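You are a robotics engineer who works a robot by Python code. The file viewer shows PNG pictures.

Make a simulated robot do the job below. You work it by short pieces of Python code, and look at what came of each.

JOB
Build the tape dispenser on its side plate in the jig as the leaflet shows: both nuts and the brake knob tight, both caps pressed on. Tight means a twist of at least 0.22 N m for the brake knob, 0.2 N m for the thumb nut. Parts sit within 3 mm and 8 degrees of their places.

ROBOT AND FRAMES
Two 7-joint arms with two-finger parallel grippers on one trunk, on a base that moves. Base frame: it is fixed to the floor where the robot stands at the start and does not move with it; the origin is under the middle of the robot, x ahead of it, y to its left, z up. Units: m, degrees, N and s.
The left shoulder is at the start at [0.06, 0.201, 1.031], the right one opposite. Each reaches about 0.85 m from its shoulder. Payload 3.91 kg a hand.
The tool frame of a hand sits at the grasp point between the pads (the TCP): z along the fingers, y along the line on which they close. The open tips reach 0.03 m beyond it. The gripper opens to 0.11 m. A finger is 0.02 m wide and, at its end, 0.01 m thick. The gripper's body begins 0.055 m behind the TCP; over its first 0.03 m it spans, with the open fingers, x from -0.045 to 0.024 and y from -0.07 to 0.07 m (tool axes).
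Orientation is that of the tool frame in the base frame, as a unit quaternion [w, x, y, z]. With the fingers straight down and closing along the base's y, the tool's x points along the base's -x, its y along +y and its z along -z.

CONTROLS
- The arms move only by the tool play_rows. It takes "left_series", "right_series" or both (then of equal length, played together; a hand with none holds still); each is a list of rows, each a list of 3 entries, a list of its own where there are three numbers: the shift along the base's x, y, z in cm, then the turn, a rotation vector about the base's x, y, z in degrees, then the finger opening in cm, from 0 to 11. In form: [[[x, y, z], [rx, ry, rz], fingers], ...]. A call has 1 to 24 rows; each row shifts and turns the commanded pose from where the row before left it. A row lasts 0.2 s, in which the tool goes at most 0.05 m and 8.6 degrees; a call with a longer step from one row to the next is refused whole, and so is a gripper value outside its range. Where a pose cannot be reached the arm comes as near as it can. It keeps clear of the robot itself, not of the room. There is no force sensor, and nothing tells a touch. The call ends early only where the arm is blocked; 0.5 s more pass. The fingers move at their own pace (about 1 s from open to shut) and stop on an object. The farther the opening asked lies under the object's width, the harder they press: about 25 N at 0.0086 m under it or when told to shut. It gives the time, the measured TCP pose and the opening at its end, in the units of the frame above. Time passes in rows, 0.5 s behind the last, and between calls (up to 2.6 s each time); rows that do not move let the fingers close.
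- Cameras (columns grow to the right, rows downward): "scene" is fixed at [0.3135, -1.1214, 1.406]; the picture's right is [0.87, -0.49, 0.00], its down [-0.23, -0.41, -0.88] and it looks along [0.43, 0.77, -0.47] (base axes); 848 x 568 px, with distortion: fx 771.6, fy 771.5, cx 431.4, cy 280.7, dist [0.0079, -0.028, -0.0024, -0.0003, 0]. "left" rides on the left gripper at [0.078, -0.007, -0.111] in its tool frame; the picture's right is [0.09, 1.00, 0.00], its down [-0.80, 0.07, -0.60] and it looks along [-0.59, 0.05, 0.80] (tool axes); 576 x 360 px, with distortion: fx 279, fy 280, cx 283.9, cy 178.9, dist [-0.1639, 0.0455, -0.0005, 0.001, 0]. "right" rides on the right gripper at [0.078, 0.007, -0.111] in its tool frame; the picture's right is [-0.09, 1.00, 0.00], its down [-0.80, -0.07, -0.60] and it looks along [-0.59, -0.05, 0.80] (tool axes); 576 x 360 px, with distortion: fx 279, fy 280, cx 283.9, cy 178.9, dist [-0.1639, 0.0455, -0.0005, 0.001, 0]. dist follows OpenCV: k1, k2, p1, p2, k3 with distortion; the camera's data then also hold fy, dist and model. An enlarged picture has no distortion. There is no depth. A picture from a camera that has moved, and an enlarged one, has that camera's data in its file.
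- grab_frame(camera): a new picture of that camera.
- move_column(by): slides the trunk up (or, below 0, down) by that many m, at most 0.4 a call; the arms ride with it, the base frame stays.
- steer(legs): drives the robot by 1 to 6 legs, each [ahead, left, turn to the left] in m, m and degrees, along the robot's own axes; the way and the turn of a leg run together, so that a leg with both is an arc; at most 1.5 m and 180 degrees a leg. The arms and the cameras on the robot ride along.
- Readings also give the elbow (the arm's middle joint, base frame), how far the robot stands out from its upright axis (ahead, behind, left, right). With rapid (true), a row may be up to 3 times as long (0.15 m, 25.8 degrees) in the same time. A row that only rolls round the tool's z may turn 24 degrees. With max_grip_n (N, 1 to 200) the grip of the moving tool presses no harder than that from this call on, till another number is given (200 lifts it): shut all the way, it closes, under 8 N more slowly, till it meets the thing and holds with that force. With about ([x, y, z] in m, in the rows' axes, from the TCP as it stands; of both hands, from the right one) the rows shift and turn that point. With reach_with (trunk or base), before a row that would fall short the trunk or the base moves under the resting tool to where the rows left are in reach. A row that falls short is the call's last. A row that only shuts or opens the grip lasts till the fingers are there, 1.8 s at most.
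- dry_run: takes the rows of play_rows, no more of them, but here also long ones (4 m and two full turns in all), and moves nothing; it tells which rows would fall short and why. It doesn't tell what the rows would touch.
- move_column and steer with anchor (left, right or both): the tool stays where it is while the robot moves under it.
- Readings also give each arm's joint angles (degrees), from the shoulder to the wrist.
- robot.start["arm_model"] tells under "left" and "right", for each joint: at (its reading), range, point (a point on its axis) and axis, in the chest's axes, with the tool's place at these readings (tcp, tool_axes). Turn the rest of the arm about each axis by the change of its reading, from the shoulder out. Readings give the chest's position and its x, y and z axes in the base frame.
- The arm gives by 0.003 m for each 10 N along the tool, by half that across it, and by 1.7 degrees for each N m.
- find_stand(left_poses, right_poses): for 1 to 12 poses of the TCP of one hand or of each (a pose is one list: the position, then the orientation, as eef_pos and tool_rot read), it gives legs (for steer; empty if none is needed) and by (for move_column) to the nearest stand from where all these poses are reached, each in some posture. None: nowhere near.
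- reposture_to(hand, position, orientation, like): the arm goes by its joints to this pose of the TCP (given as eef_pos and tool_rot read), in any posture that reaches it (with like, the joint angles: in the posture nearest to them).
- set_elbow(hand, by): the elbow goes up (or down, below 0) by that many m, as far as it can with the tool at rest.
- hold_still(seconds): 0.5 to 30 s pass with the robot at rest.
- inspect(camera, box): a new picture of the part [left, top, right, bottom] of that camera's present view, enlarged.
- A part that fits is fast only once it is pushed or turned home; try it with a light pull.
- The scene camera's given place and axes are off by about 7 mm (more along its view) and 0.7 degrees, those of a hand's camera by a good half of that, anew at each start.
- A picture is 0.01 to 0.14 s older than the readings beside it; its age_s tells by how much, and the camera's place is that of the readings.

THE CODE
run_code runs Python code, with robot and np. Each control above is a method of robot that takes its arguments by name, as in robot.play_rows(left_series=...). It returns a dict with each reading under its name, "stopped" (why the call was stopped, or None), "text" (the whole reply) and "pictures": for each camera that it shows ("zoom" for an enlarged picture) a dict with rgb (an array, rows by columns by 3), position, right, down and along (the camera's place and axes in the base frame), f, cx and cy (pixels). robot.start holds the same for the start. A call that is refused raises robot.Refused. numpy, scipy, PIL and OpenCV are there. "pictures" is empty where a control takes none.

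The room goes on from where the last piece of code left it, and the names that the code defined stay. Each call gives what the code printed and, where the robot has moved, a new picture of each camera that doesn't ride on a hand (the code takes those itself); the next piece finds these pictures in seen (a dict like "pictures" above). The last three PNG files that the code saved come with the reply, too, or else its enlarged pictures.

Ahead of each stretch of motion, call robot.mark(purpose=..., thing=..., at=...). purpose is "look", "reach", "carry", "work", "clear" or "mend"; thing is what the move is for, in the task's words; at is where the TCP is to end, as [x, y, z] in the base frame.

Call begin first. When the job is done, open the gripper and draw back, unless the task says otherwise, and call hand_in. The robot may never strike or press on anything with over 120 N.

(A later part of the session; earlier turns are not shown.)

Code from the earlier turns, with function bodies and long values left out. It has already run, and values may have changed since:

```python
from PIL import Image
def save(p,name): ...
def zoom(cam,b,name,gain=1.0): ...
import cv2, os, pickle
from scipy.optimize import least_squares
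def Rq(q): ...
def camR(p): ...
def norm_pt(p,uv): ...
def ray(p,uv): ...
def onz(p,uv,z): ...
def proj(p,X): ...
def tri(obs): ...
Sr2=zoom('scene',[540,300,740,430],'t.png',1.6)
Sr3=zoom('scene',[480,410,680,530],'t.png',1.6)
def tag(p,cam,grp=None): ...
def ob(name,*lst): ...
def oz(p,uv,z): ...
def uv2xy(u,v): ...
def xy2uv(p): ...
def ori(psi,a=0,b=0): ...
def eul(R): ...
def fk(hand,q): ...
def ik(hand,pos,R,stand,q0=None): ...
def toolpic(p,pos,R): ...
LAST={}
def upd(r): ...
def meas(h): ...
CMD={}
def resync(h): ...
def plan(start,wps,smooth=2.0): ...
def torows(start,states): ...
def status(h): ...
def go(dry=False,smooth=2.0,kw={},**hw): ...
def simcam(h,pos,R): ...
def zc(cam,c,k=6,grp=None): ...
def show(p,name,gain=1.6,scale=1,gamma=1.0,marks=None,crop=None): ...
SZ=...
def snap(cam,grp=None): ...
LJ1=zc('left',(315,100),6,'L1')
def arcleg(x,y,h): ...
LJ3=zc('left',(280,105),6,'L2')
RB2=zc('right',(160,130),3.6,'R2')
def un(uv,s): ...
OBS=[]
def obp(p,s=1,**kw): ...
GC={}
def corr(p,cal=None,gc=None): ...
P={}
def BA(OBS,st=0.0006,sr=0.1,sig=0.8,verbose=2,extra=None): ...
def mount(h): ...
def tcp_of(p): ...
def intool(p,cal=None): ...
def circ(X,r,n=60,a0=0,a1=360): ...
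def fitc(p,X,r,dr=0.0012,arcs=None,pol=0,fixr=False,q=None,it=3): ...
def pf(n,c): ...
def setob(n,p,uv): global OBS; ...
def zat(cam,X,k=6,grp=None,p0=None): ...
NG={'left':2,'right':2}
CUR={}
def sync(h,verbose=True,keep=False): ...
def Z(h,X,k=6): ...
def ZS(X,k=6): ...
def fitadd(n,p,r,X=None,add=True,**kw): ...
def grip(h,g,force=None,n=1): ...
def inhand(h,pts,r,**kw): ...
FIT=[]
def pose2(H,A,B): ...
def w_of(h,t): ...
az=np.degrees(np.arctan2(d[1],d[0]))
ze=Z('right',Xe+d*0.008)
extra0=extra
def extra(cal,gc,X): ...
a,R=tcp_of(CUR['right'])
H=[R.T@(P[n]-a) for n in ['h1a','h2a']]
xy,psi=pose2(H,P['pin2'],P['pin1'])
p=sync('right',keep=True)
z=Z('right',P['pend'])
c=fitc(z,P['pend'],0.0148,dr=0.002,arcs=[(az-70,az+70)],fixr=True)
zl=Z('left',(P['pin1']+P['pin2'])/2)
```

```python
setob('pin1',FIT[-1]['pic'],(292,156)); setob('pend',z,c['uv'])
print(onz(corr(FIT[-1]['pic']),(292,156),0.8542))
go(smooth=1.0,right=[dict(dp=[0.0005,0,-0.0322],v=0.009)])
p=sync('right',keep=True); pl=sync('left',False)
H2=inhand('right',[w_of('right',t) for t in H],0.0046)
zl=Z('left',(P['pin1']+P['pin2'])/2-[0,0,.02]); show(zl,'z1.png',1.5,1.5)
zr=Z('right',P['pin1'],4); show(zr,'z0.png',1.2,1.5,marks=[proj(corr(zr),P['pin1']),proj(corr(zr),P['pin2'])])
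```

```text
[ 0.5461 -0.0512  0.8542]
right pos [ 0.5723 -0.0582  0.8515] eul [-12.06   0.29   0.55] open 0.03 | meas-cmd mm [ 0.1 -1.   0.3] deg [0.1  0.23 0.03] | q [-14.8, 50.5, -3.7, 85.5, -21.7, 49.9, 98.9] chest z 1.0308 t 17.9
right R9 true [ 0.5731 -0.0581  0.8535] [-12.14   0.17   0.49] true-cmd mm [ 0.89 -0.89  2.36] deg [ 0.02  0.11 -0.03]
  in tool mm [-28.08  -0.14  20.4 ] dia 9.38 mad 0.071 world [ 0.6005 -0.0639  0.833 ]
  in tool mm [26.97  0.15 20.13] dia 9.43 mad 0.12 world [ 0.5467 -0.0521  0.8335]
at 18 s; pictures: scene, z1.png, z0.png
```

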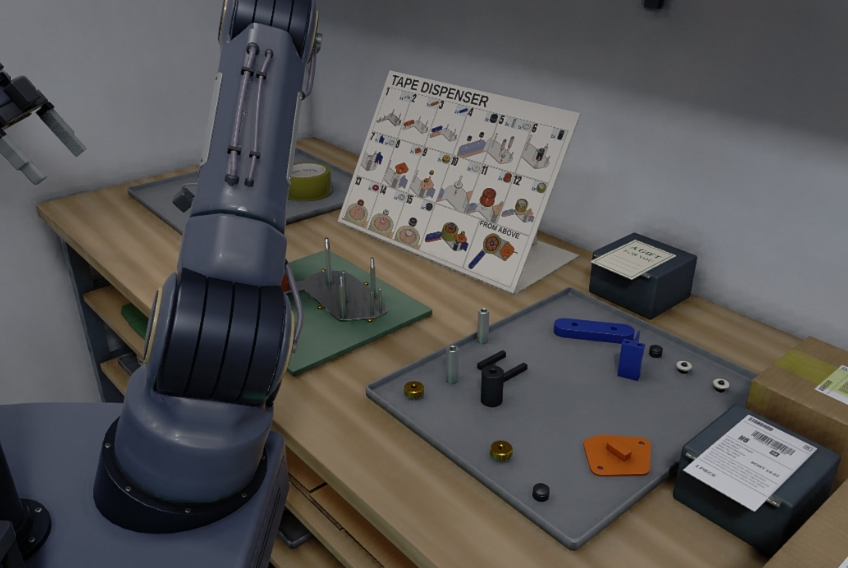

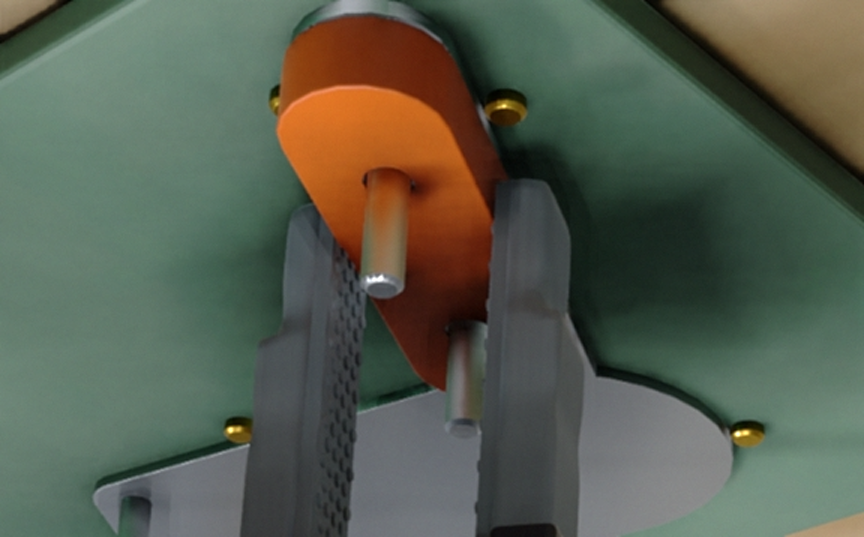

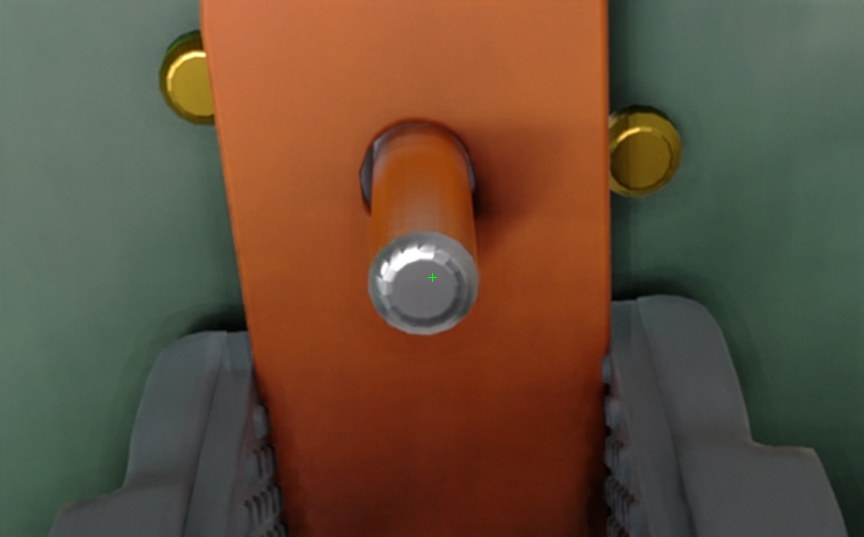

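```python
status('left'); print(tcp_of(CUR['left'])[0])
ims=[]
for n,r_ in [('pin1',0.0027),('pin2',0.0027),('br2',0.003)]:
    z=Z('right',P[n]); c=fitadd(n,z,r_,dr=0.0007,X=P[n]+([0.0008,-0.0009,0] if n!='br2' else [0,0,0])); ims.append(show(z,None,1.3,marks=[c['ring']]))
Image.fromarray(np.hstack(ims)).save('z0.png')
z=Z('right',P['pend']); print(proj(corr(z),P['pend'])); show(z,'z1.png',1.3,marks=[proj(corr(z),circ(P['pend'],.0148))])
obp(zl,1.5,pin1=(382,288),pin2=(461,430),br2=(507,114),br4=(238,433),br1=(748,437),cL=(597,376))
s=BA(OBS,st=1e-4,sr=0.01,extra=extra,verbose=1)
s=BA(OBS,st=6e-4,sr=0.04,extra=extra,verbose=1)
print(P['pin1'],P['pin2'])
```

```text
left pos [0.3335 0.0917 1.04  ] eul [-32.38 -35.02  -0.01] open 0.11 | meas-cmd mm [ 1.1  0.2 -0.1] deg [0.04 0.16 0.01] | q [17.4, 33.7, 22.3, 73.5, 2.9, 75.5, -91.1] chest z 1.0308 t 17.9
[0.3324 0.0915 1.0401]
pin1 [ 0.5479 -0.0521  0.8542] dia mm 5.94 mad 0.105
pin2 [ 0.602  -0.0641  0.8541] dia mm 5.92 mad 0.075
br2 [ 0.5567 -0.0331  0.8159] dia mm 6.99 mad 0.111
[[288.3247 186.0014]]
cost 147.6 rms px 0.93
scene [-2.53 -0.62 -2.85 -0.33 -0.48 -0.26]
left [-2.97 -1.79 -0.06  0.13 -0.21  0.18]
right [-2.06  0.25  4.38 -0.27 -0.16 -0.05]
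L0 [ 0.05 -0.01  0.05 -0.   -0.01 -0.  ]
L1 [-0.11 -0.01  0.03 -0.    0.   -0.01]
L2 [ 0.02 -0.06  0.03 -0.   -0.   -0.  ]
L4 [ 0.    0.04 -0.04  0.    0.    0.  ]
L7 [ 0.03  0.11 -0.04  0.01  0.    0.01]
R0 [ 0.03  0.01  0.04  0.   -0.   -0.  ]
R2 [-0.06 -0.15 -0.1  -0.01  0.    0.  ]
R4 [ 0.08  0.1   0.08  0.   -0.   -0.  ]
R6 [-0.05 -0.19  0.04 -0.01  0.    0.  ]
R8 [ 0.36 -0.09  0.1  -0.   -0.01 -0.  ]
R9 [-0.31  0.34 -0.26  0.    0.    0.  ]
big [('br2', None, [-4.5, 0.9]), ('br1', 'L0', [-0.1, 2.3]), ('br6', 'R2', [0.7, -2.3]), ('br4', 'R2', [-2.8, 2.2]), ('h1a', 'L4', [0.1, -2.1]), ('pin1', 'R8', [-0.8, 5.2]), ('pin1', 'R9', [0.7, -6.1]), ('br2', 'R9', [0.0, 2.2]), ('pin2', 'L7', [2.1, 0.2])]
cost 98.1 rms px 0.74
scene [-1.41 -0.24 -1.94 -0.32 -0.54 -0.29]
left [-2.97 -1.86 -0.1   0.14 -0.19  0.13]
right [-1.98  0.1   4.16 -0.34 -0.17 -0.02]
L0 [ 0.23 -0.05  0.35 -0.   -0.02 -0.  ]
L1 [-0.22  0.21  0.06 -0.01 -0.01 -0.02]
L2 [ 0.47 -0.27 -0.14  0.01  0.01 -0.01]
L4 [-0.02  0.09 -0.12  0.    0.01  0.01]
L7 [ 0.04  0.31 -0.19 -0.    0.01  0.02]
R0 [ 0.07  0.07  0.11  0.01 -0.   -0.  ]
R2 [-0.25 -0.44 -0.61 -0.02  0.01 -0.01]
R4 [ 0.05  0.08  0.03 -0.01 -0.02  0.01]
R6 [-0.15 -0.39  0.29  0.    0.    0.03]
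R8 [ 0.24 -0.08  1.29  0.    0.01 -0.  ]
R9 [-0.43  0.48 -0.95 -0.   -0.03 -0.02]
big [('br2', None, [-4.9, 0.7]), ('br4', 'R2', [-2.7, 2.4]), ('pend', None, [2.1, 0.3]), ('pin1', 'R9', [0.2, -2.2]), ('br2', 'R9', [-0.1, 2.7])]
[ 0.5468 -0.0514  0.8543] [ 0.6007 -0.0634  0.8543]
at 18 s; pictures: z0.png, z1.png
```

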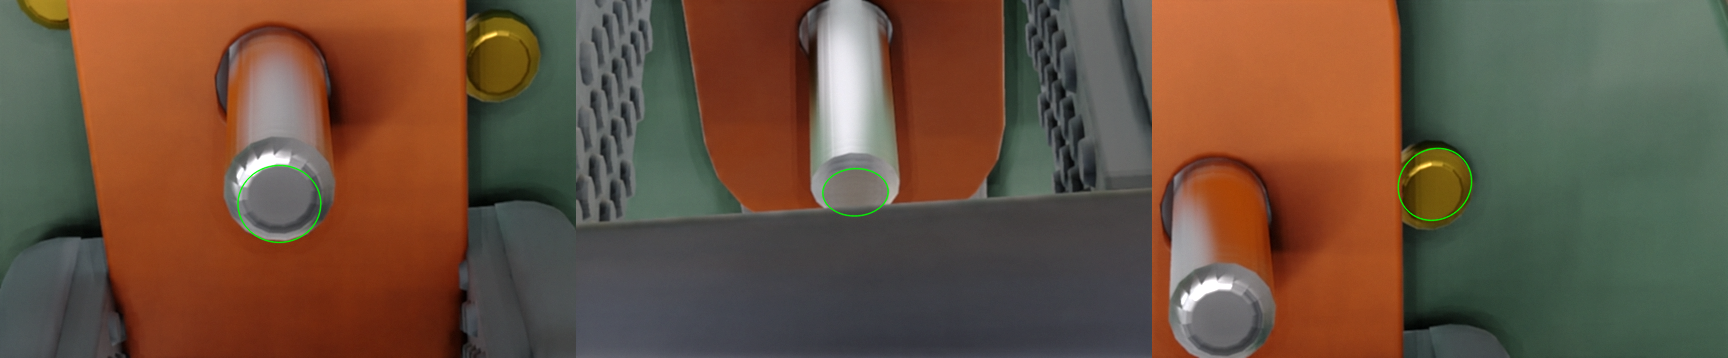

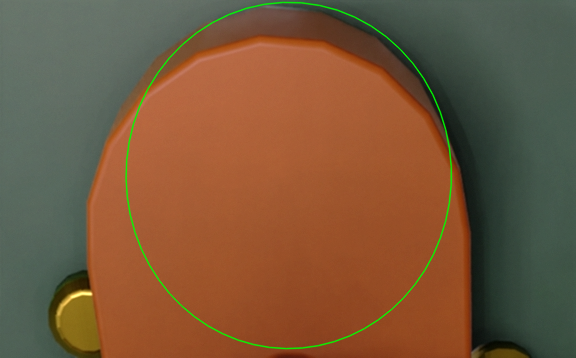

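```python
def track(p0,p1,uv,hw=14,sr=12):
    a=cv2.cvtColor(p0['rgb'],cv2.COLOR_RGB2GRAY).astype(np.float32); b=cv2.cvtColor(p1['rgb'],cv2.COLOR_RGB2GRAY).astype(np.float32)
    x,y=np.round(uv).astype(int); T=a[max(y-hw,0):y+hw+1,x-hw:x+hw+1]; y0=max(y-hw-sr,0); I=b[y0:y+hw+sr+1,x-hw-sr:x+hw+sr+1]
    m=cv2.matchTemplate(I,T,cv2.TM_CCOEFF_NORMED); j,i=np.unravel_index(m.argmax(),m.shape)
    sub=lambda l,c,r:0.5*(l-r)/(l-2*c+r)
    dx=i-sr+(sub(*m[j,i-1:i+2]) if 0<i<m.shape[1]-1 else 0); dy=j+y0-max(y-hw,0)+(sub(*m[j-1:j+2,i]) if 0<j<m.shape[0]-1 else 0)
    return np.array([dx,dy]).round(2),round(float(m.max()),2)
def plateshift():
    now=zc('scene',(355,282))
    for n,uv in dict(axle=(254,30),near=(339,250),far=(525,145),b2=(573,328),br5=(490,292),br6=(512,510),br4=(214,433)).items(): print(n,*track(SZ['cluster'],now,uv),end=' | ')
    print(); return now
now=plateshift(); show(now,'z0.png')
```

```text
axle [0.23 0.04] 0.97 | near [ 1.39 -0.2 ] 0.86 | far [ 0.48 -0.12] 0.96 | b2 [ 1.08 -0.22] 0.95 | br5 [ 0.14 -0.05] 1.0 | br6 [ 0.18 -0.06] 0.96 | br4 [0.31 0.1 ] 0.92 |
at 18 s; pictures: z0.png
```

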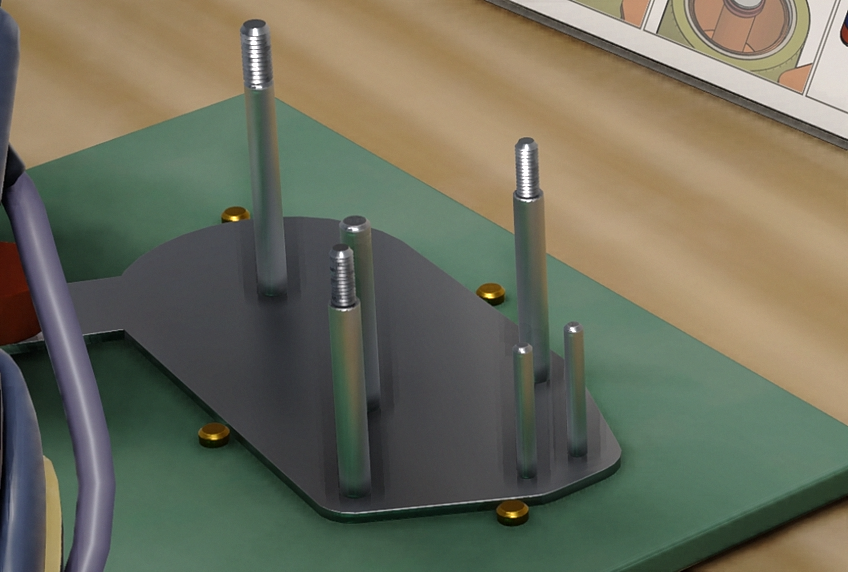

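```python
def pic_of(n,g): return [o[1] for o in OBS if o[0]==n and o[1]['grp']==g][0]
setob('pin1',pic_of('pin1','R9'),(279,201)); setob('pin2',pic_of('pin2','R9'),(279,191)); setob('br2',pic_of('br2','R9'),(281,189))
show(CUR['right'],'z0.png',1.2,1.5)
def sheet(items,name,hw=40,scale=3,gain=1.5,cols=6):
    ims=[]
    for p,uv,lab in items:
        x,y=np.round(uv).astype(int); big=np.pad(p['rgb'],((hw,hw),(hw,hw),(0,0)))
        x=int(np.clip(x,0,p['rgb'].shape[1]-1)); y=int(np.clip(y,0,p['rgb'].shape[0]-1))
        im=show(big[y:y+2*hw,x:x+2*hw],None,gain,scale,marks=[np.array(uv)-[x,y]+hw]); cv2.putText(im,lab,(2,12),0,0.45,(255,255,0),1); ims.append(im)
    while len(ims)%cols and len(ims)>cols: ims.append(ims[0]*0)
    Image.fromarray(np.vstack([np.hstack(ims[i:i+cols]) for i in range(0,len(ims),cols)])).save(name)
GC.pop('R9',None)
it=[]
for n in ['br2','br3','pin1','pin2','nut1']:
    z=Z('right',P[n]); it.append((z,proj(corr(z),P[n])[0],n)); print(n,it[-1][1])
sheet(it,'z1.png',hw=60,scale=2)
```

```text
br2 [279.028  184.8137]
br3 [294.7696 185.5997]
pin1 [289.7167 183.9058]
pin2 [288.0593 175.2422]
nut1 [165.3963 187.4879]
at 18 s; pictures: z0.png, z1.png
```

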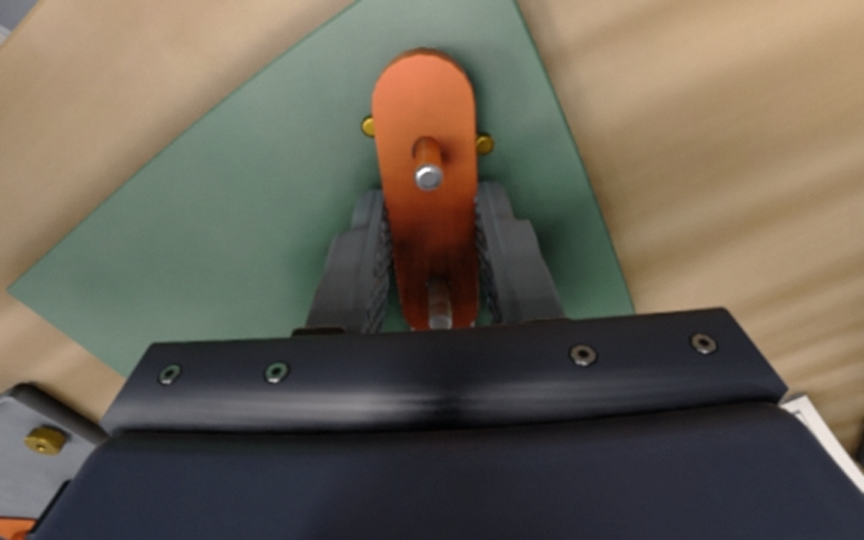

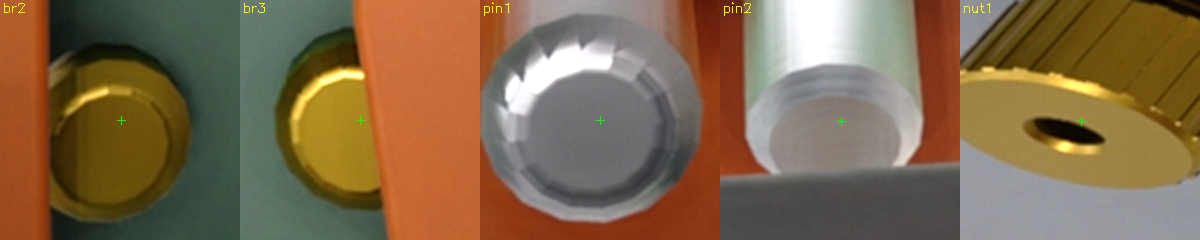

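```python
for (z,uv,n),d in zip(it,[(-6,13.5),(-8.5,8.5),(-4.5,10),(-3,10),(-8.5,6.5)]): setob(n,z,uv+d)
def pnp(obs,st=0.001,sr=0.2,sig=1.0,store=False):
    g=obs[0][1]['grp']
    def f(x): return np.r_[np.concatenate([(proj(corr(p,None,{g:x}),X)[0]-uv)/sig for X,p,uv in obs]),x[:3]/st,x[3:]/np.radians(sr)]
    s=least_squares(f,np.zeros(6),x_scale=1e-3); C=np.linalg.inv(s.jac.T@s.jac); sd=np.sqrt(np.diag(C))
    print(g,'shift mm',(s.x[:3]*1000).round(2),'rot deg',np.degrees(s.x[3:]).round(2),'sd',(sd[:3]*1000).round(2),np.degrees(sd[3:]).round(2),'res',(s.fun[:-6]*sig).round(1))
    if store: GC[g]=s.x
    return s.x
pnp([(P[n],p,uv) for n,p,uv in OBS if p['grp']=='R9'],st=.002,sr=.5)
pnp([(P[n],p,uv) for n,p,uv in OBS if p['grp']=='R9' and 'pin' not in n],st=.002,sr=.5)
s=BA(OBS,st=1e-3,sr=0.15,extra=extra,verbose=1); print(P['pin1'],P['pin2'])
```

```text
R9 shift mm [-0.44  0.25 -0.36] rot deg [0.15 0.07 0.09] sd [0.26 0.11 0.25] [0.05 0.12 0.03] res [ 0.6 -3.7  3.5  1.  -1.2  1.8 -2.4 -0.1 -0.1  0.9]
R9 shift mm [ 0.91  1.33 -1.16] rot deg [-0.22  0.49  0.06] sd [0.9  0.36 0.56] [0.14 0.35 0.04] res [ 0.1 -1.6  0.   1.7 -0.3 -0.3]
cost 69.0 rms px 0.57
scene [-2.23  0.09 -2.79 -0.31 -0.49 -0.29]
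left [-2.94 -1.88 -0.08  0.14 -0.2   0.12]
right [-2.1   0.3   4.19 -0.27 -0.13  0.03]
L0 [ 0.12  0.03  0.32 -0.02 -0.07  0.01]
L1 [ 0.03  0.38 -0.06  0.01 -0.03 -0.05]
L2 [ 0.77 -0.27 -0.16  0.03  0.04 -0.01]
L4 [ 0.06 -0.08  0.18  0.04  0.05  0.03]
L7 [ 0.21  0.3  -0.53 -0.05  0.03  0.06]
R0 [ 0.06 -0.03 -0.02  0.    0.01 -0.03]
R2 [-0.12 -0.46 -0.55 -0.08 -0.02 -0.01]
R4 [-0.2  -0.07 -0.1  -0.08 -0.17  0.05]
R6 [-0.38 -0.34  0.75  0.02  0.01  0.08]
R8 [0.17 0.08 1.68 0.02 0.09 0.  ]
R9 [-0.62  0.44 -1.42  0.06 -0.18  0.05]
big [('br2', None, [-2.3, 0.8]), ('br4', 'R2', [-2.7, 2.6])]
[ 0.5468 -0.0512  0.854 ] [ 0.6008 -0.0632  0.854 ]
at 18 s; pictures: none, as the robot has not moved
```

```python
CMD['right'][:6]=[0.57265,-0.05746,0.8528,-12.21,0.11,0.30]
LOG=[]; PICS={}
def sync(h,verbose=True):
    NG[h]+=1; p=snap(h,h[0].upper()+str(NG[h])); CUR[h]=p; PICS[p['grp']]=p
    a,R=tcp_of(p); e=eul(R); m,Rm=meas(h); em=eul(Rm); w=lambda x:(x+180)%360-180
    LOG.append(dict(h=h,grp=p['grp'],cmd=CMD[h].copy(),cam=np.r_[a,e],meas=np.r_[m,em],q=LAST[h+'_joint angles'],t=LAST['time_s']))
    if verbose: print(p['grp'],'cmd',CMD[h][:3],CMD[h][3:6].round(1),'| cam-cmd',((a-CMD[h][:3])*1000).round(1),w(e-CMD[h][3:6]).round(2),'| read-cmd',((m-CMD[h][:3])*1000).round(1),w(em-CMD[h][3:6]).round(2),'| g',LAST[h+'_opening'],'q7',LAST[h+'_joint angles'][6],'t',LAST['time_s'])
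    return p
def status(h): pass
cb=[fitc(SZ['blue'],X,0.0046,dr=0.002) for X in [oz(Sr2,(146,113),.8195),oz(Sr2,(311,130),.8195)]]
for n,c in zip(['bl1','bl2'],cb): pf(n,c); P[n]=c['X']; setob(n,SZ['blue'],c['uv'])
c=(P['bl1']+P['bl2'])/2; d=P['bl2']-P['bl1']; psi=np.degrees(np.arctan2(d[1],d[0])); print(c,psi,np.linalg.norm(d))
robot.mark(purpose='clear',thing='orange grip half',at=[0.5727,-0.0575,0.92])
grip('right',0.048); sync('right'); sync('left')
z=Z('right',P['pin1'],4); show(z,'z0.png',1.2,1.5)
H3=inhand('right',[w_of('right',t) for t in H[1:]],0.0046,arcs=[(90,250)])
```

```text
bl1 [ 0.9487 -0.3813  0.8195] dia mm 9.08 mad 0.086
bl2 [ 0.9912 -0.4169  0.8195] dia mm 9.07 mad 0.088
[ 0.97   -0.3991  0.8195] -39.93987164463629 0.05543508135884892
opening 0.0481 None t 18.7
R10 cmd [ 0.5726 -0.0575  0.8528] [-12.2   0.1   0.3] | cam-cmd [ 0.8 -0.8  0.9] [0.09 0.03 0.08] | read-cmd [-0.1 -0.9 -1.1] [0.15 0.17 0.13] | g 0.0481 q7 98.9 t 18.7
L8 cmd [0.3324 0.0915 1.0401] [-32.4 -35.2  -0. ] | cam-cmd [-0. -0. -0.] [-0.  0. -0.] | read-cmd [1.1 0.2 0. ] [0.04 0.16 0.01] | g 0.11 q7 -91.1 t 18.7
  in tool mm [28.5   0.71 20.13] dia 8.26 mad 0.035 world [ 0.5457 -0.0515  0.8336]
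at 19 s; pictures: scene, z0.png
```

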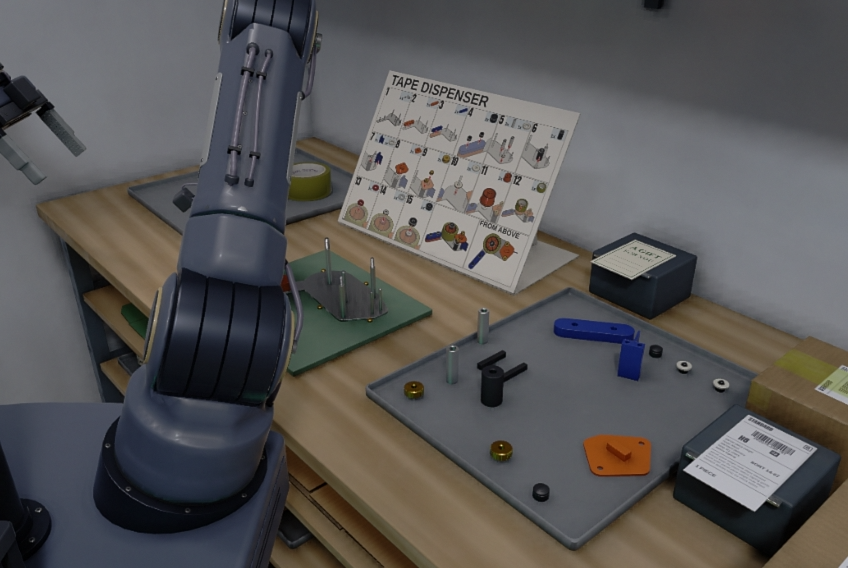

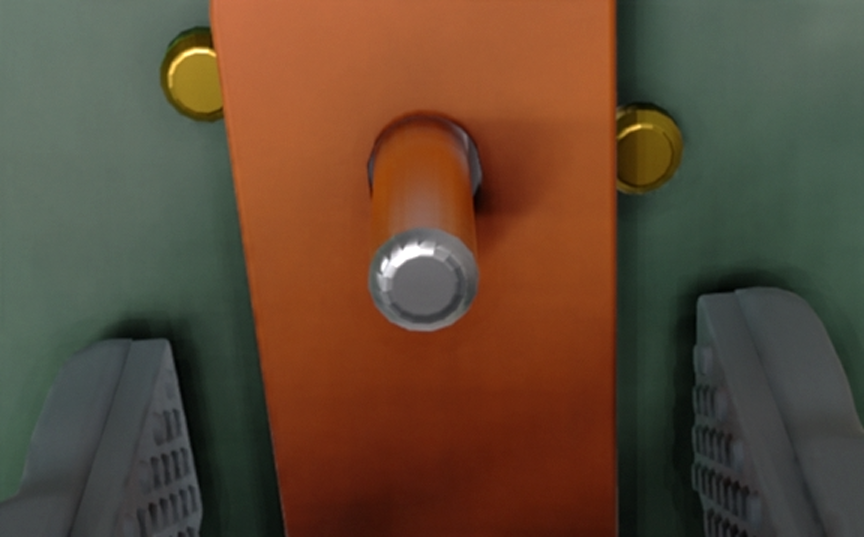

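```python
tgt=[c[0],c[1],0.8395]
robot.mark(purpose='reach',thing='blue grip half',at=tgt)
w=[dict(z=0.93,v=0.035),dict(p=[0.61,-0.10,0.96],a=0,b=0),dict(p=[c[0]-0.05,c[1]+0.03,0.95],psi=psi),dict(p=[c[0],c[1],0.895]),dict(p=tgt,v=0.018)]
go(dry=True,right=w); go(right=w)
p=sync('right'); sync('left'); show(p,'z0.png',1.2,1.5)
for n in ['bl1','bl2']: fitadd(n,Z('right',P[n]),0.0046,dr=0.0025)
now=plateshift()
zl=Z('left',(P['pin1']+P['pin2'])/2-[0,0,.015]); show(zl,'z1.png',1.5,1.5)
```

```text
21 rows; every row is in reach
R11 cmd [ 0.97   -0.3991  0.8395] [-39.9   0.    0. ] | cam-cmd [ 0.8 -1.  -3.2] [-0.02 -0.03 -0.04] | read-cmd [ 0.3 -0.8 -2.7] [0.06 0.08 0.22] | g 0.0481 q7 54.2 t 23.6
L9 cmd [0.3324 0.0915 1.0401] [-32.4 -35.2  -0. ] | cam-cmd [1.7 0.7 1.5] [0.07 0.09 0.05] | read-cmd [2.4 0.3 0. ] [0.01 0.3  0.1 ] | g 0.11 q7 -91.2 t 23.6
bl1 [ 0.949  -0.3816  0.8195] dia mm 9.46 mad 0.039
bl2 [ 0.9911 -0.4171  0.8195] dia mm 9.35 mad 0.038
axle [-12  12] 0.17 | near [-12.   -11.44] -0.14 | far [ 0.3  -0.05] 0.93 | b2 [ 0.75 -0.3 ] 0.92 | br5 [-0.09 -0.1 ] 0.98 | br6 [-0.62 -0.24] 0.94 | br4 [ 5.83 12.  ] 0.32 |
at 24 s; pictures: scene, z0.png, z1.png
```

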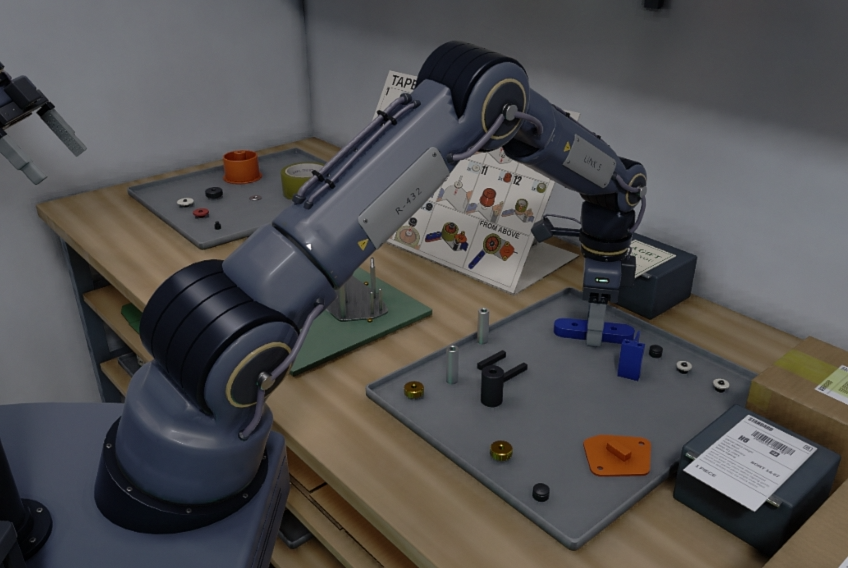

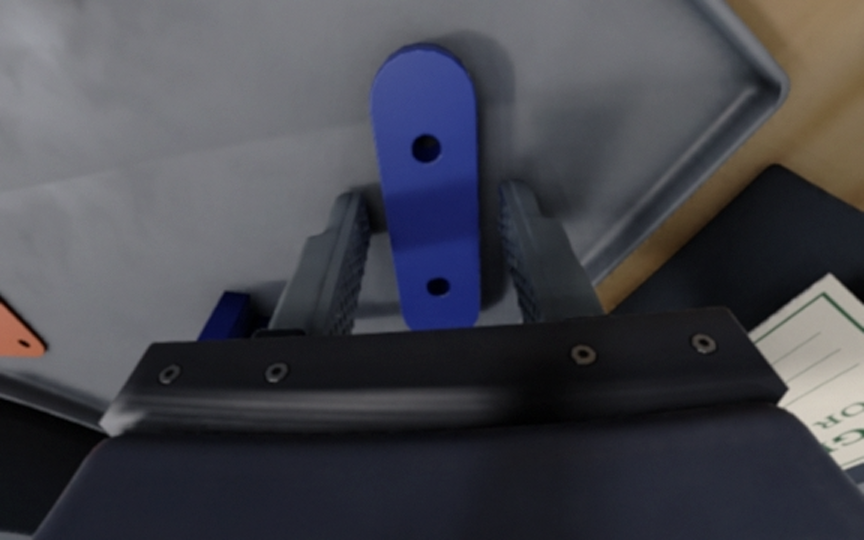

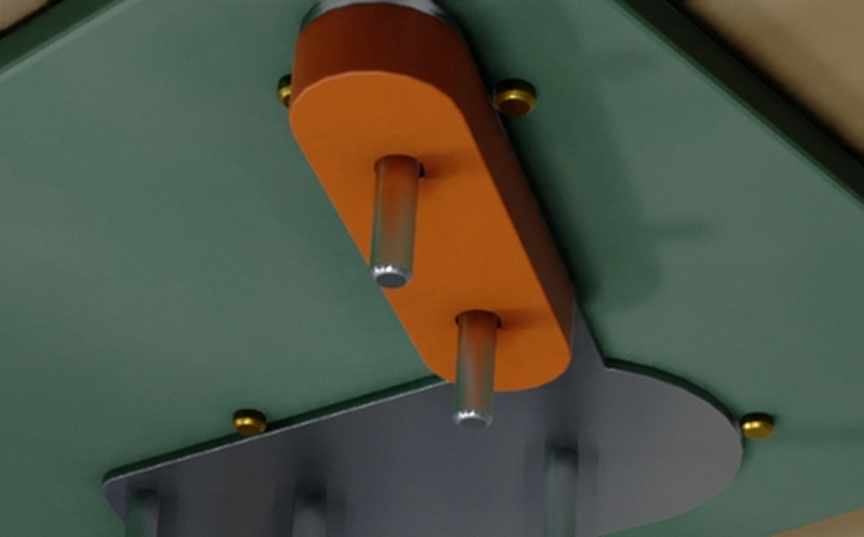

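```python
obp(zl,1.5,br2=(515,103),br4=(249,424),br1=(758,428),cL=(604,366))
pnp([(P[n],p,uv) for n,p,uv in OBS if p['grp']=='L9'],st=.0015,sr=.1)
pnp([(P[n],p,uv) for n,p,uv in OBS if p['grp']=='L7'],st=.0015,sr=.1)
grip('right',0.02); sync('right')
H=inhand('right',[P['bl2'],P['bl1']],0.0046,dr=0.002)
print(np.linalg.norm(H[0]-H[1]))
```

```text
L9 shift mm [-1.46 -0.31 -0.68] rot deg [-0.01  0.04 -0.07] sd [0.96 0.8  0.95] [0.09 0.08 0.08] res [ 0.2 -0.3 -0.8  0.3 -0.5 -0.1  0.8  0. ]
L7 shift mm [ 0.31  0.36 -0.61] rot deg [-0.03  0.01  0.03] sd [0.89 0.77 0.87] [0.09 0.08 0.07] res [ 0.   0.1  1.7 -0.  -0.8 -0.4  0.3  0.3 -0.2  0.2 -0.9 -0.2]
opening 0.0304 None t 24.6
R12 cmd [ 0.97   -0.3991  0.8395] [-39.9   0.    0. ] | cam-cmd [ 0.5 -1.  -3.2] [-0.01  0.01 -0.12] | read-cmd [-0.1 -0.7 -2.7] [0.06 0.15 0.07] | g 0.0304 q7 54.3 t 24.6
  in tool mm [-26.76  -0.24  16.79] dia 9.33 mad 0.058 world [ 0.9908 -0.4175  0.8195]
  in tool mm [28.26  0.05 16.8 ] dia 9.44 mad 0.036 world [ 0.9488 -0.3819  0.8195]
0.0550152284708074
at 25 s; pictures: scene, 154_zoom.png, 155_zoom.png
```

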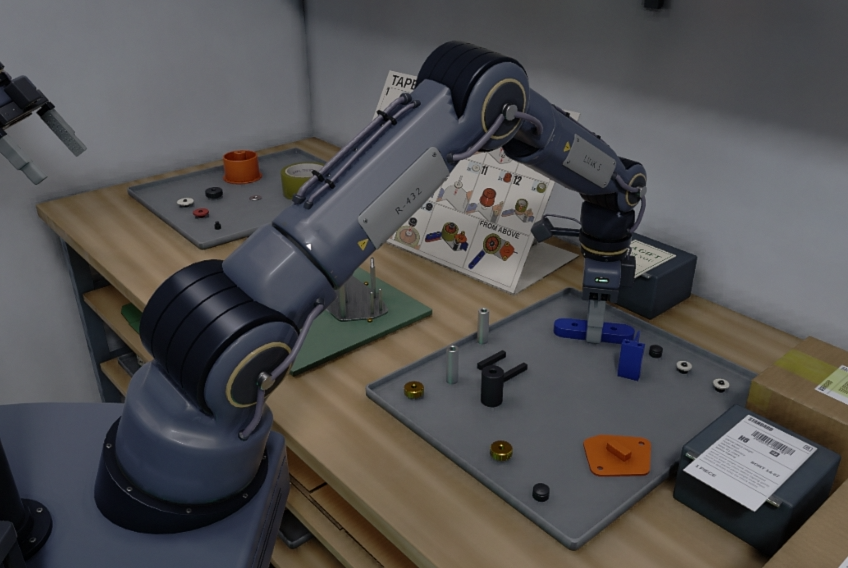

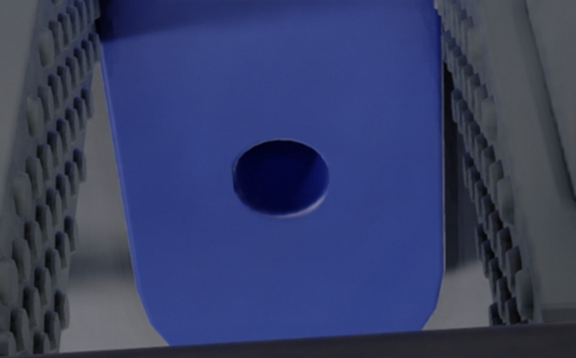

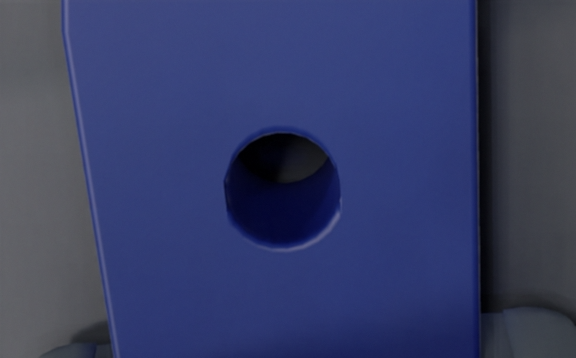

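```python
def rescale(h,H,sp):
    o=intool(CUR[h])['position']; k=sp/np.linalg.norm(H[0]-H[1]); return [o+(t-o)*k for t in H]
SP=np.linalg.norm(P['pin1']-P['pin2']); H=rescale('right',H,SP); print(SP,np.array(H)*1000)
xy,psi=pose2(H,P['pin2'],P['pin1']); print(xy,psi)
robot.mark(purpose='carry',thing='blue grip half',at=[*xy,0.864])
w=[dict(z=0.90,v=0.03),dict(p=[0.91,-0.36,0.955],psi=-35),dict(p=[xy[0],xy[1],0.955],psi=psi),dict(z=0.925,v=0.025),dict(z=0.8975,v=0.014)]
go(right=w); p=sync('right'); sync('left')
H2=rescale('right',inhand('right',[w_of('right',t) for t in H],0.0046),SP)
zl=Z('left',(P['pin1']+P['pin2'])/2); show(zl,'z1.png',1.8,1.5,marks=[proj(corr(zl),P[n]) for n in ['br1','br2','br3','br4','cL']])
z=Z('right',P['pend']+[-0.008,0,0.015]); show(z,'z0.png',1.5,marks=[proj(corr(z),circ(P['pend']+[0,0,.015],.016))])
```

```text
0.05530261360499826 [[-27.2902  -0.2688  17.4432]
 [ 28.0117   0.0246  17.4553]]
[ 0.5741 -0.0572] -12.233694854742708
R13 cmd [ 0.5741 -0.0572  0.8975] [-12.2   0.    0. ] | cam-cmd [-0.5  1.1  0.9] [-0.06 -0.19  0.17] | read-cmd [ 1.   0.7 -1.6] [ 0.06 -0.1   0.13] | g 0.0304 q7 98.4 t 29.7
L10 cmd [0.3324 0.0915 1.0401] [-32.4 -35.2  -0. ] | cam-cmd [0.6 1.2 0.8] [0.06 0.08 0.09] | read-cmd [ 0.6  1.3 -1.1] [0.04 0.16 0.01] | g 0.11 q7 -91.2 t 29.7
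  in tool mm [-27.23  -0.17  17.44] dia 9.29 mad 0.065 world [ 0.6003 -0.0621  0.8811]
  in tool mm [28.06  0.05 17.46] dia 9.51 mad 0.042 world [ 0.5463 -0.0501  0.8809]
at 30 s; pictures: scene, z1.png, z0.png
```

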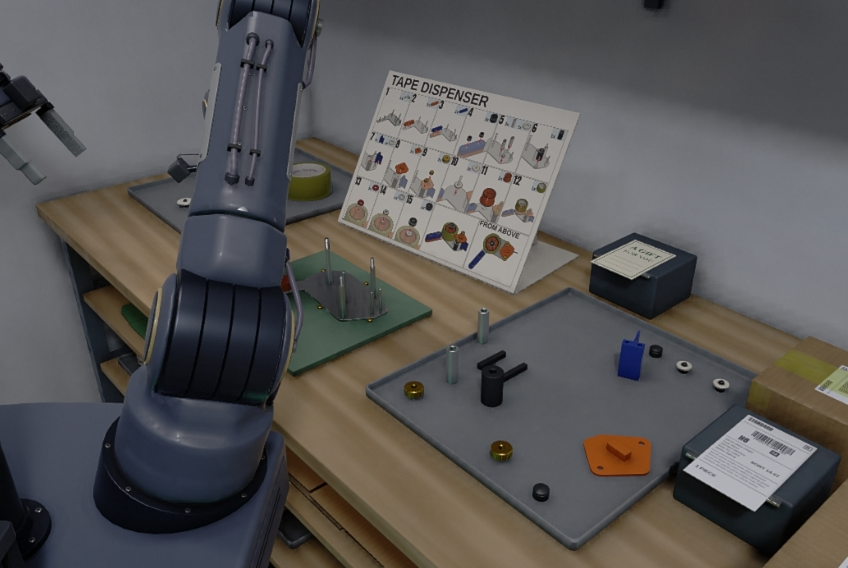

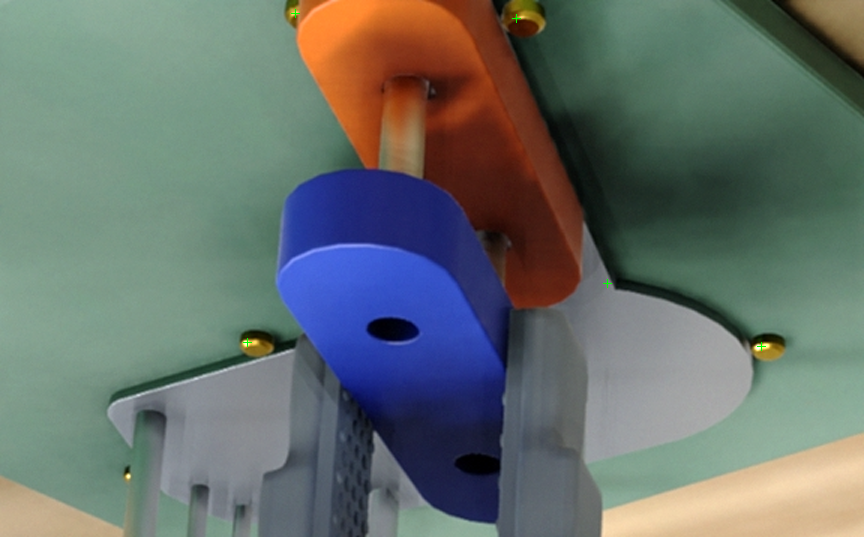

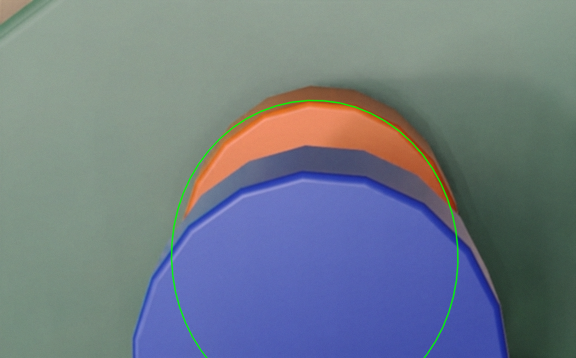

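```python
def match(p,pref,uvref,X,hw=13,sr=16):
    """find in p the patch around uvref of pref, warped over the horizontal plane through X"""
    q=corr(p); qr=corr(pref); X=onz(qr,uvref,X[2]); uv0=proj(q,X)[0]
    d=0.004; W=np.array([X+[a*d,b*d,0] for a,b in [(1,1),(1,-1),(-1,-1),(-1,1)]])
    x,y=np.round(uv0).astype(int)
    if not(hw+3<x<p['rgb'].shape[1]-hw-3 and hw+3<y<p['rgb'].shape[0]-hw-3): return uv0,0
    Hm=cv2.getPerspectiveTransform(proj(qr,W).astype(np.float32),(proj(q,W)-[x-hw,y-hw]).astype(np.float32))
    T=cv2.warpPerspective(np.sqrt(pref['rgb'].astype(np.float32)),Hm,(2*hw+1,2*hw+1),borderMode=cv2.BORDER_REPLICATE)
    I=np.pad(np.sqrt(p['rgb'].astype(np.float32)),((hw+sr,hw+sr),(hw+sr,hw+sr),(0,0)),mode='edge')[y:y+2*(hw+sr)+1,x:x+2*(hw+sr)+1]
    m=cv2.matchTemplate(I,T,cv2.TM_CCOEFF_NORMED); j,i=np.unravel_index(m[1:-1,1:-1].argmax(),(2*sr-1,2*sr-1)); j+=1;i+=1
    sub=lambda l,c,r:float(np.clip(0.5*(l-r)/(l-2*c+r-1e-9),-1,1))
    return uv0+[i-sr+sub(*m[j,i-1:i+2]),j-sr+sub(*m[j-1:j+2,i])],float(m[j,i])
LREF={n:[(o[1],o[2]) for o in OBS if o[0]==n and o[1]['grp']==g][0] for n,g in [('br1','L2'),('br4','L2'),('br2','L2'),('br3','L2')]}
GC['L2']=GC.get('L2')
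# jig corners as further fixed marks for the left camera (taken in the present view, tied to the brass stops)
def locleft(extra_refs=True,verbose=True):
    obs=[]; g=CUR['left']['grp']
    for n,(pr,uv) in LREF.items():
        X=onz(corr(pr),uv,P[n][2]); z=Z('left',X); u,sc=match(z,pr,uv,X)
        if sc>0.85: obs.append((X,z,u))
        elif verbose: print('skip',n,round(sc,2),end='; ')
    return pnp(obs,st=.001,sr=.08,sig=0.4,store=True)
locleft()
for t in H2:
    X=w_of('right',t); c=fitc(zl,X,0.0046,dr=0.002); o,d=ray(corr(zl),c['uv']); n=np.cross(d,[0,0,1]); n/=np.linalg.norm(n)
    pin=P['pin1'] if t[0]>0 else P['pin2']
    print('left view: hole-pin sideways mm',round((c['X']-pin)@n*1000,2),'dir',n,'hole at this z',c['X'],c['mad'],'right est',round((X-pin)@n*1000,2))
```

```text
skip br2 0.79; skip br3 0.43; L10 shift mm [-0.79 -0.81 -0.49] rot deg [-0.02  0.05 -0.06] sd [0.68 0.64 0.65] [0.06 0.06 0.06] res [-0.  -0.1 -0.   0.1]
left view: hole-pin sideways mm -0.26 dir [-0.4902 -0.8716  0.    ] hole at this z [ 0.6003 -0.0626  0.8811] 0.13227757882281183 right est -0.81
left view: hole-pin sideways mm -0.05 dir [-0.5263 -0.8503  0.    ] hole at this z [ 0.5456 -0.0504  0.8809] 0.12037095084246842 right est -0.76
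at 30 s; pictures: 166_zoom.png, 167_zoom.png, 168_zoom.png
```

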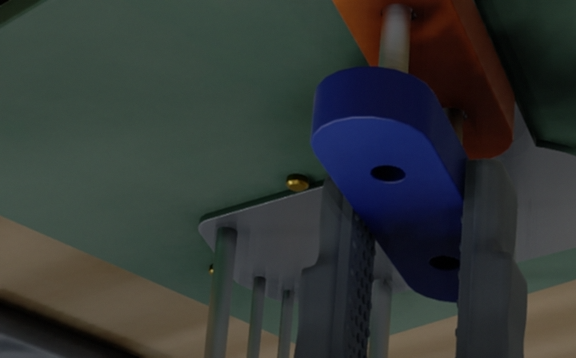

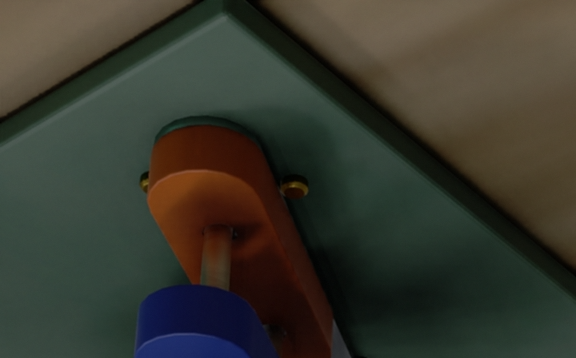

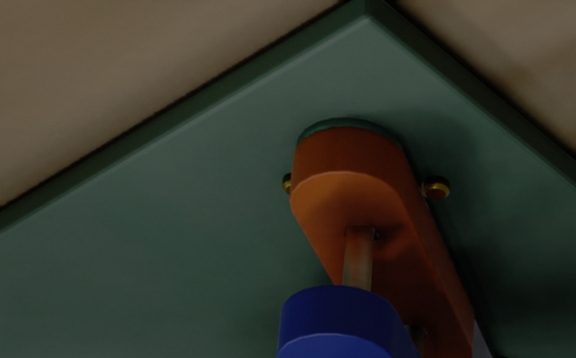

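```python
go(smooth=1.0,right=[dict(dp=[0,-0.0005,-0.010],v=0.006),dict(z=0.8785,v=0.004),dict(z=0.8636,v=0.008)])
p=sync('right'); sync('left',False)
zr=Z('right',P['pin1'],4); zl=Z('left',(P['pin1']+P['pin2'])/2-[0,0,.015])
def pair(name,*ims): Image.fromarray(np.hstack([im[:358] for im in ims])).save(name)
pair('z0.png',show(zr,None,1.5),show(zl,None,1.8))
```

```text
R14 cmd [ 0.5741 -0.0577  0.8636] [-12.2   0.    0. ] | cam-cmd [ 0.4  0.3 -0.3] [-0.03 -0.08  0.18] | read-cmd [ 0.2  0.4 -1.6] [ 0.06 -0.1   0.13] | g 0.0304 q7 98.8 t 31.7
at 32 s; pictures: scene, z0.png
```

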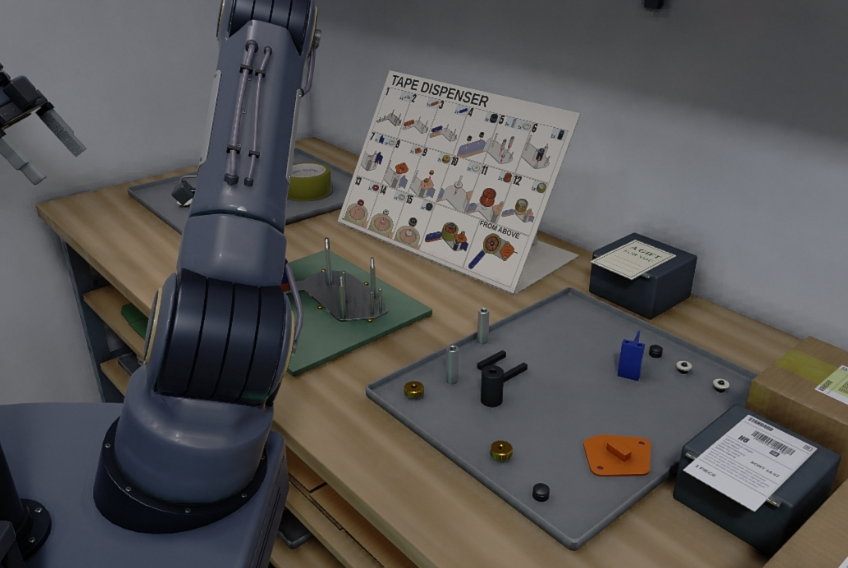

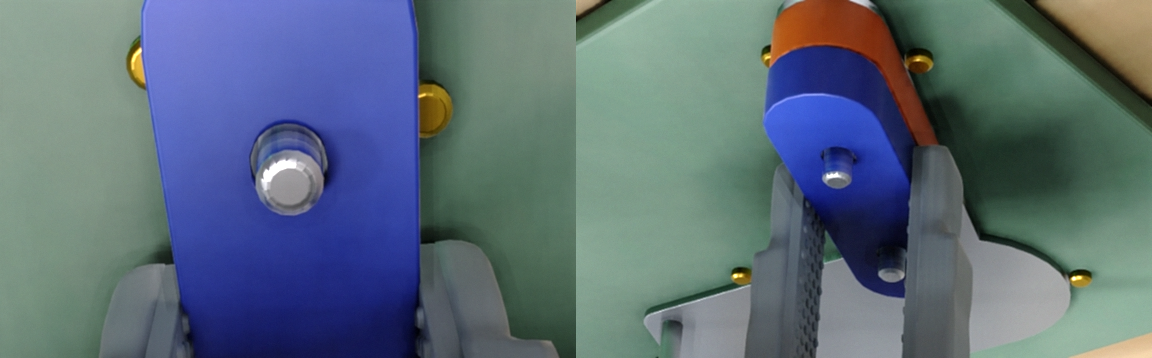

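```python
ZT=0.8045
def azto(p,X): d=corr(p)['position']-X; return np.degrees(np.arctan2(d[1],d[0]))
def basefit(p,X,r,half=80,z=None,**kw):
    X=np.array([X[0],X[1],ZT if z is None else z]); a=azto(p,X); return fitc(p,X,r,arcs=[(a-half,a+half)],**kw)
def cyl(p,X,r,z0,z1): return [proj(corr(p),circ([X[0],X[1],z],r)) for z in (z0,z1)]
ims=[]
for n,p,X in [('cap1',SZ['cap1'],oz(Sr3,(258,398),ZT)),('cap2',SZ['far'],oz(Sr2,(489,239),ZT)),('cap2',RB2,oz(Sr2,(489,239),ZT))]:
    c=basefit(p,X,0.009,dr=0.002); pf(n,c); P[n]=c['X'] if p is not RB2 else P[n]
    uv=c['uv'].astype(int); ims.append(show(p,None,2.5,3,marks=cyl(p,c['X'],c['r'],ZT,ZT+0.011),crop=[uv[0]-60,uv[1]-55,uv[0]+60,uv[1]+55]))
pair('z0.png',*ims)
```

```text
cap1 [ 0.712  -0.6299  0.8045] dia mm 17.31 mad 0.075
cap2 [ 1.0141 -0.4805  0.8045] dia mm 17.5 mad 0.071
cap2 [ 1.0133 -0.4823  0.8045] dia mm 15.1 mad 0.205
at 32 s; pictures: z0.png
```

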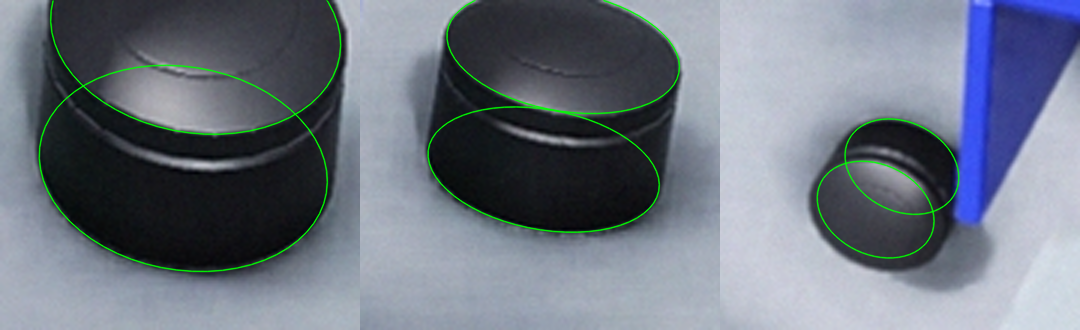

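```python
def go(dry=False,smooth=2.0,kw={},pre=None,post=None,**hw):
    st={}
    for h,w in hw.items():
        s0=CMD[h].copy(); L=[]
        if pre is not None: s0[6]=pre; L.append(s0[None].copy())
        L.append(plan(s0,w,smooth))
        if post is not None: s1=L[-1][-1].copy(); s1[6]=post; L.append(s1[None])
        st[h]=np.vstack(L)
    n=max(len(s) for s in st.values())
    for h in st:
        if len(st[h])<n: st[h]=np.vstack([st[h]]+[st[h][-1:]]*(n-len(st[h])))
    if dry:
        k=int(np.ceil(n/24)); idx=list(range(n-1,-1,-k))[::-1]
        r=robot.dry_run(**{h+'_series':torows(CMD[h],st[h][idx]) for h in st}); print(n,'rows;',r['text']); return r
    nc=int(np.ceil(n/24)); edges=np.round(np.linspace(0,n,nc+1)).astype(int)
    if nc>1: print('split in',nc,'calls; rows',n)
    for a,b in zip(edges[:-1],edges[1:]):
        r=upd(robot.play_rows(**{h+'_series':torows(CMD[h],st[h][a:b]) for h in st},**kw))
        for h in st: CMD[h]=st[h][b-1].copy()
        if r['stopped'] or 'short' in r['text']:
            print('STOPPED',r['stopped']); print(r['text']); break
    return r
P['cap1']=np.array([0.712,-0.6299,ZT]); P['cap2']=np.array([1.0141,-0.4805,ZT])
c=P['cap1']; tgt=[c[0],c[1],0.838]
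robot.mark(purpose='reach',thing='first cap',at=tgt)
w=[dict(z=0.925,v=0.035),dict(p=[0.59,-0.12,0.945]),dict(p=[c[0]-0.015,c[1]+0.06,0.93],g=0.036),dict(p=[c[0],c[1],0.885]),dict(p=tgt,v=0.016)]
go(dry=True,pre=0.046,right=w); go(pre=0.046,right=w)
p=sync('right'); sync('left',False)
zr=Z('right',c+[0,0,.006]); zl=Z('left',(P['pin1']+P['pin2'])/2-[0,0,.015])
pair('z0.png',show(zr,None,1.8,marks=cyl(zr,c,.00885,ZT,ZT+.011)),show(zl,None,1.8))
```

```text
23 rows; every row is in reach
R15 cmd [ 0.712  -0.6299  0.838 ] [-12.2   0.    0. ] | cam-cmd [ 0.3  0.5 -3.2] [0.18 0.12 0.03] | read-cmd [ 0.9 -0.  -3.6] [ 0.3   0.23 -0.02] | g 0.0364 q7 -28.8 t 37.1
at 37 s; pictures: scene, z0.png
```

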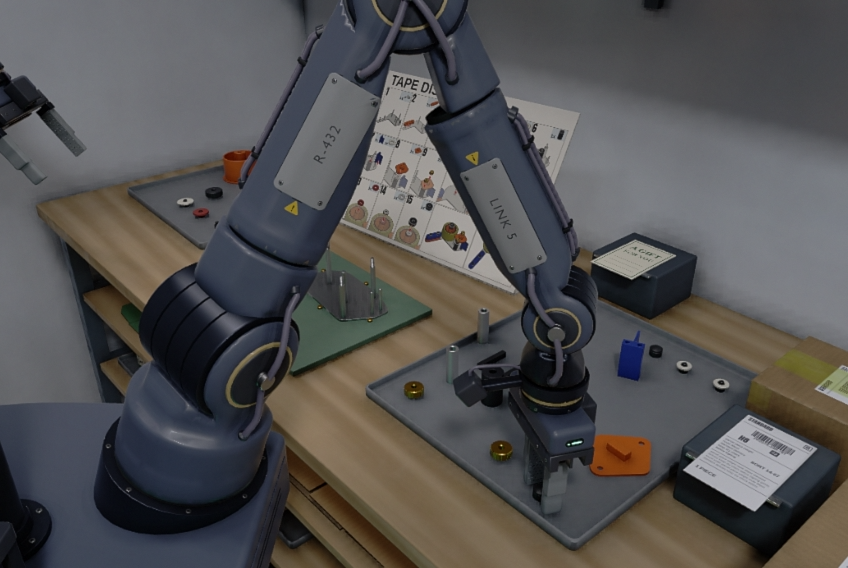

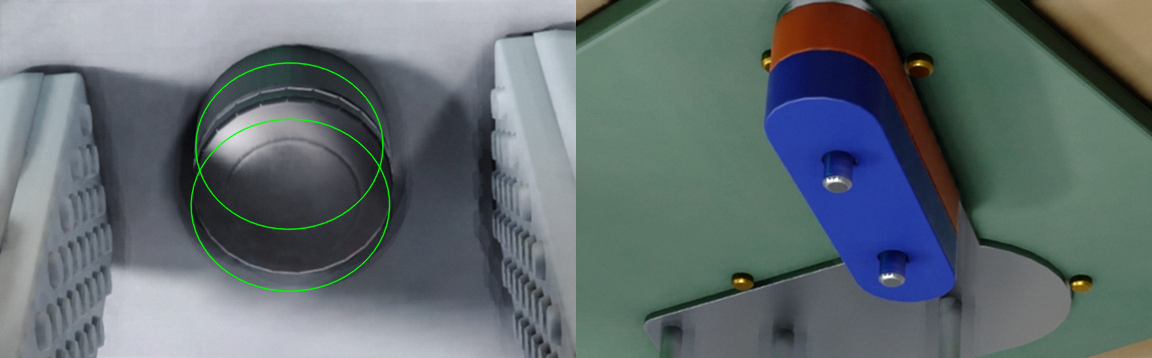

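```python
def padbox(h,g=None,pose=None):
    a,R=pose or tcp_of(CUR[h]); g=LAST[h+'_opening'] if g is None else g; out=[]
    for s in (1,-1):
        out.append(np.array([[.0098,s*(g/2+.0008),.0],[.0098,s*(g/2+.0008),.0298],[-.0098,s*(g/2+.0008),.0298],[-.0098,s*(g/2+.0008),0]])@R.T+a)
    return out
zs=ZS(c+[0,0,.02]); show(zs,'z0.png',1.8,marks=[proj(corr(zs),b) for b in padbox('right')]+cyl(zs,c,.00885,ZT,ZT+.011))
print(LAST['chest position'],LAST['right_joint angles'])
```

```text
[0.2203, -0.4643, 1.0306] [39.2, 16.0, -47.5, 122.6, 20.8, 27.9, -28.8]
at 37 s; pictures: z0.png
```

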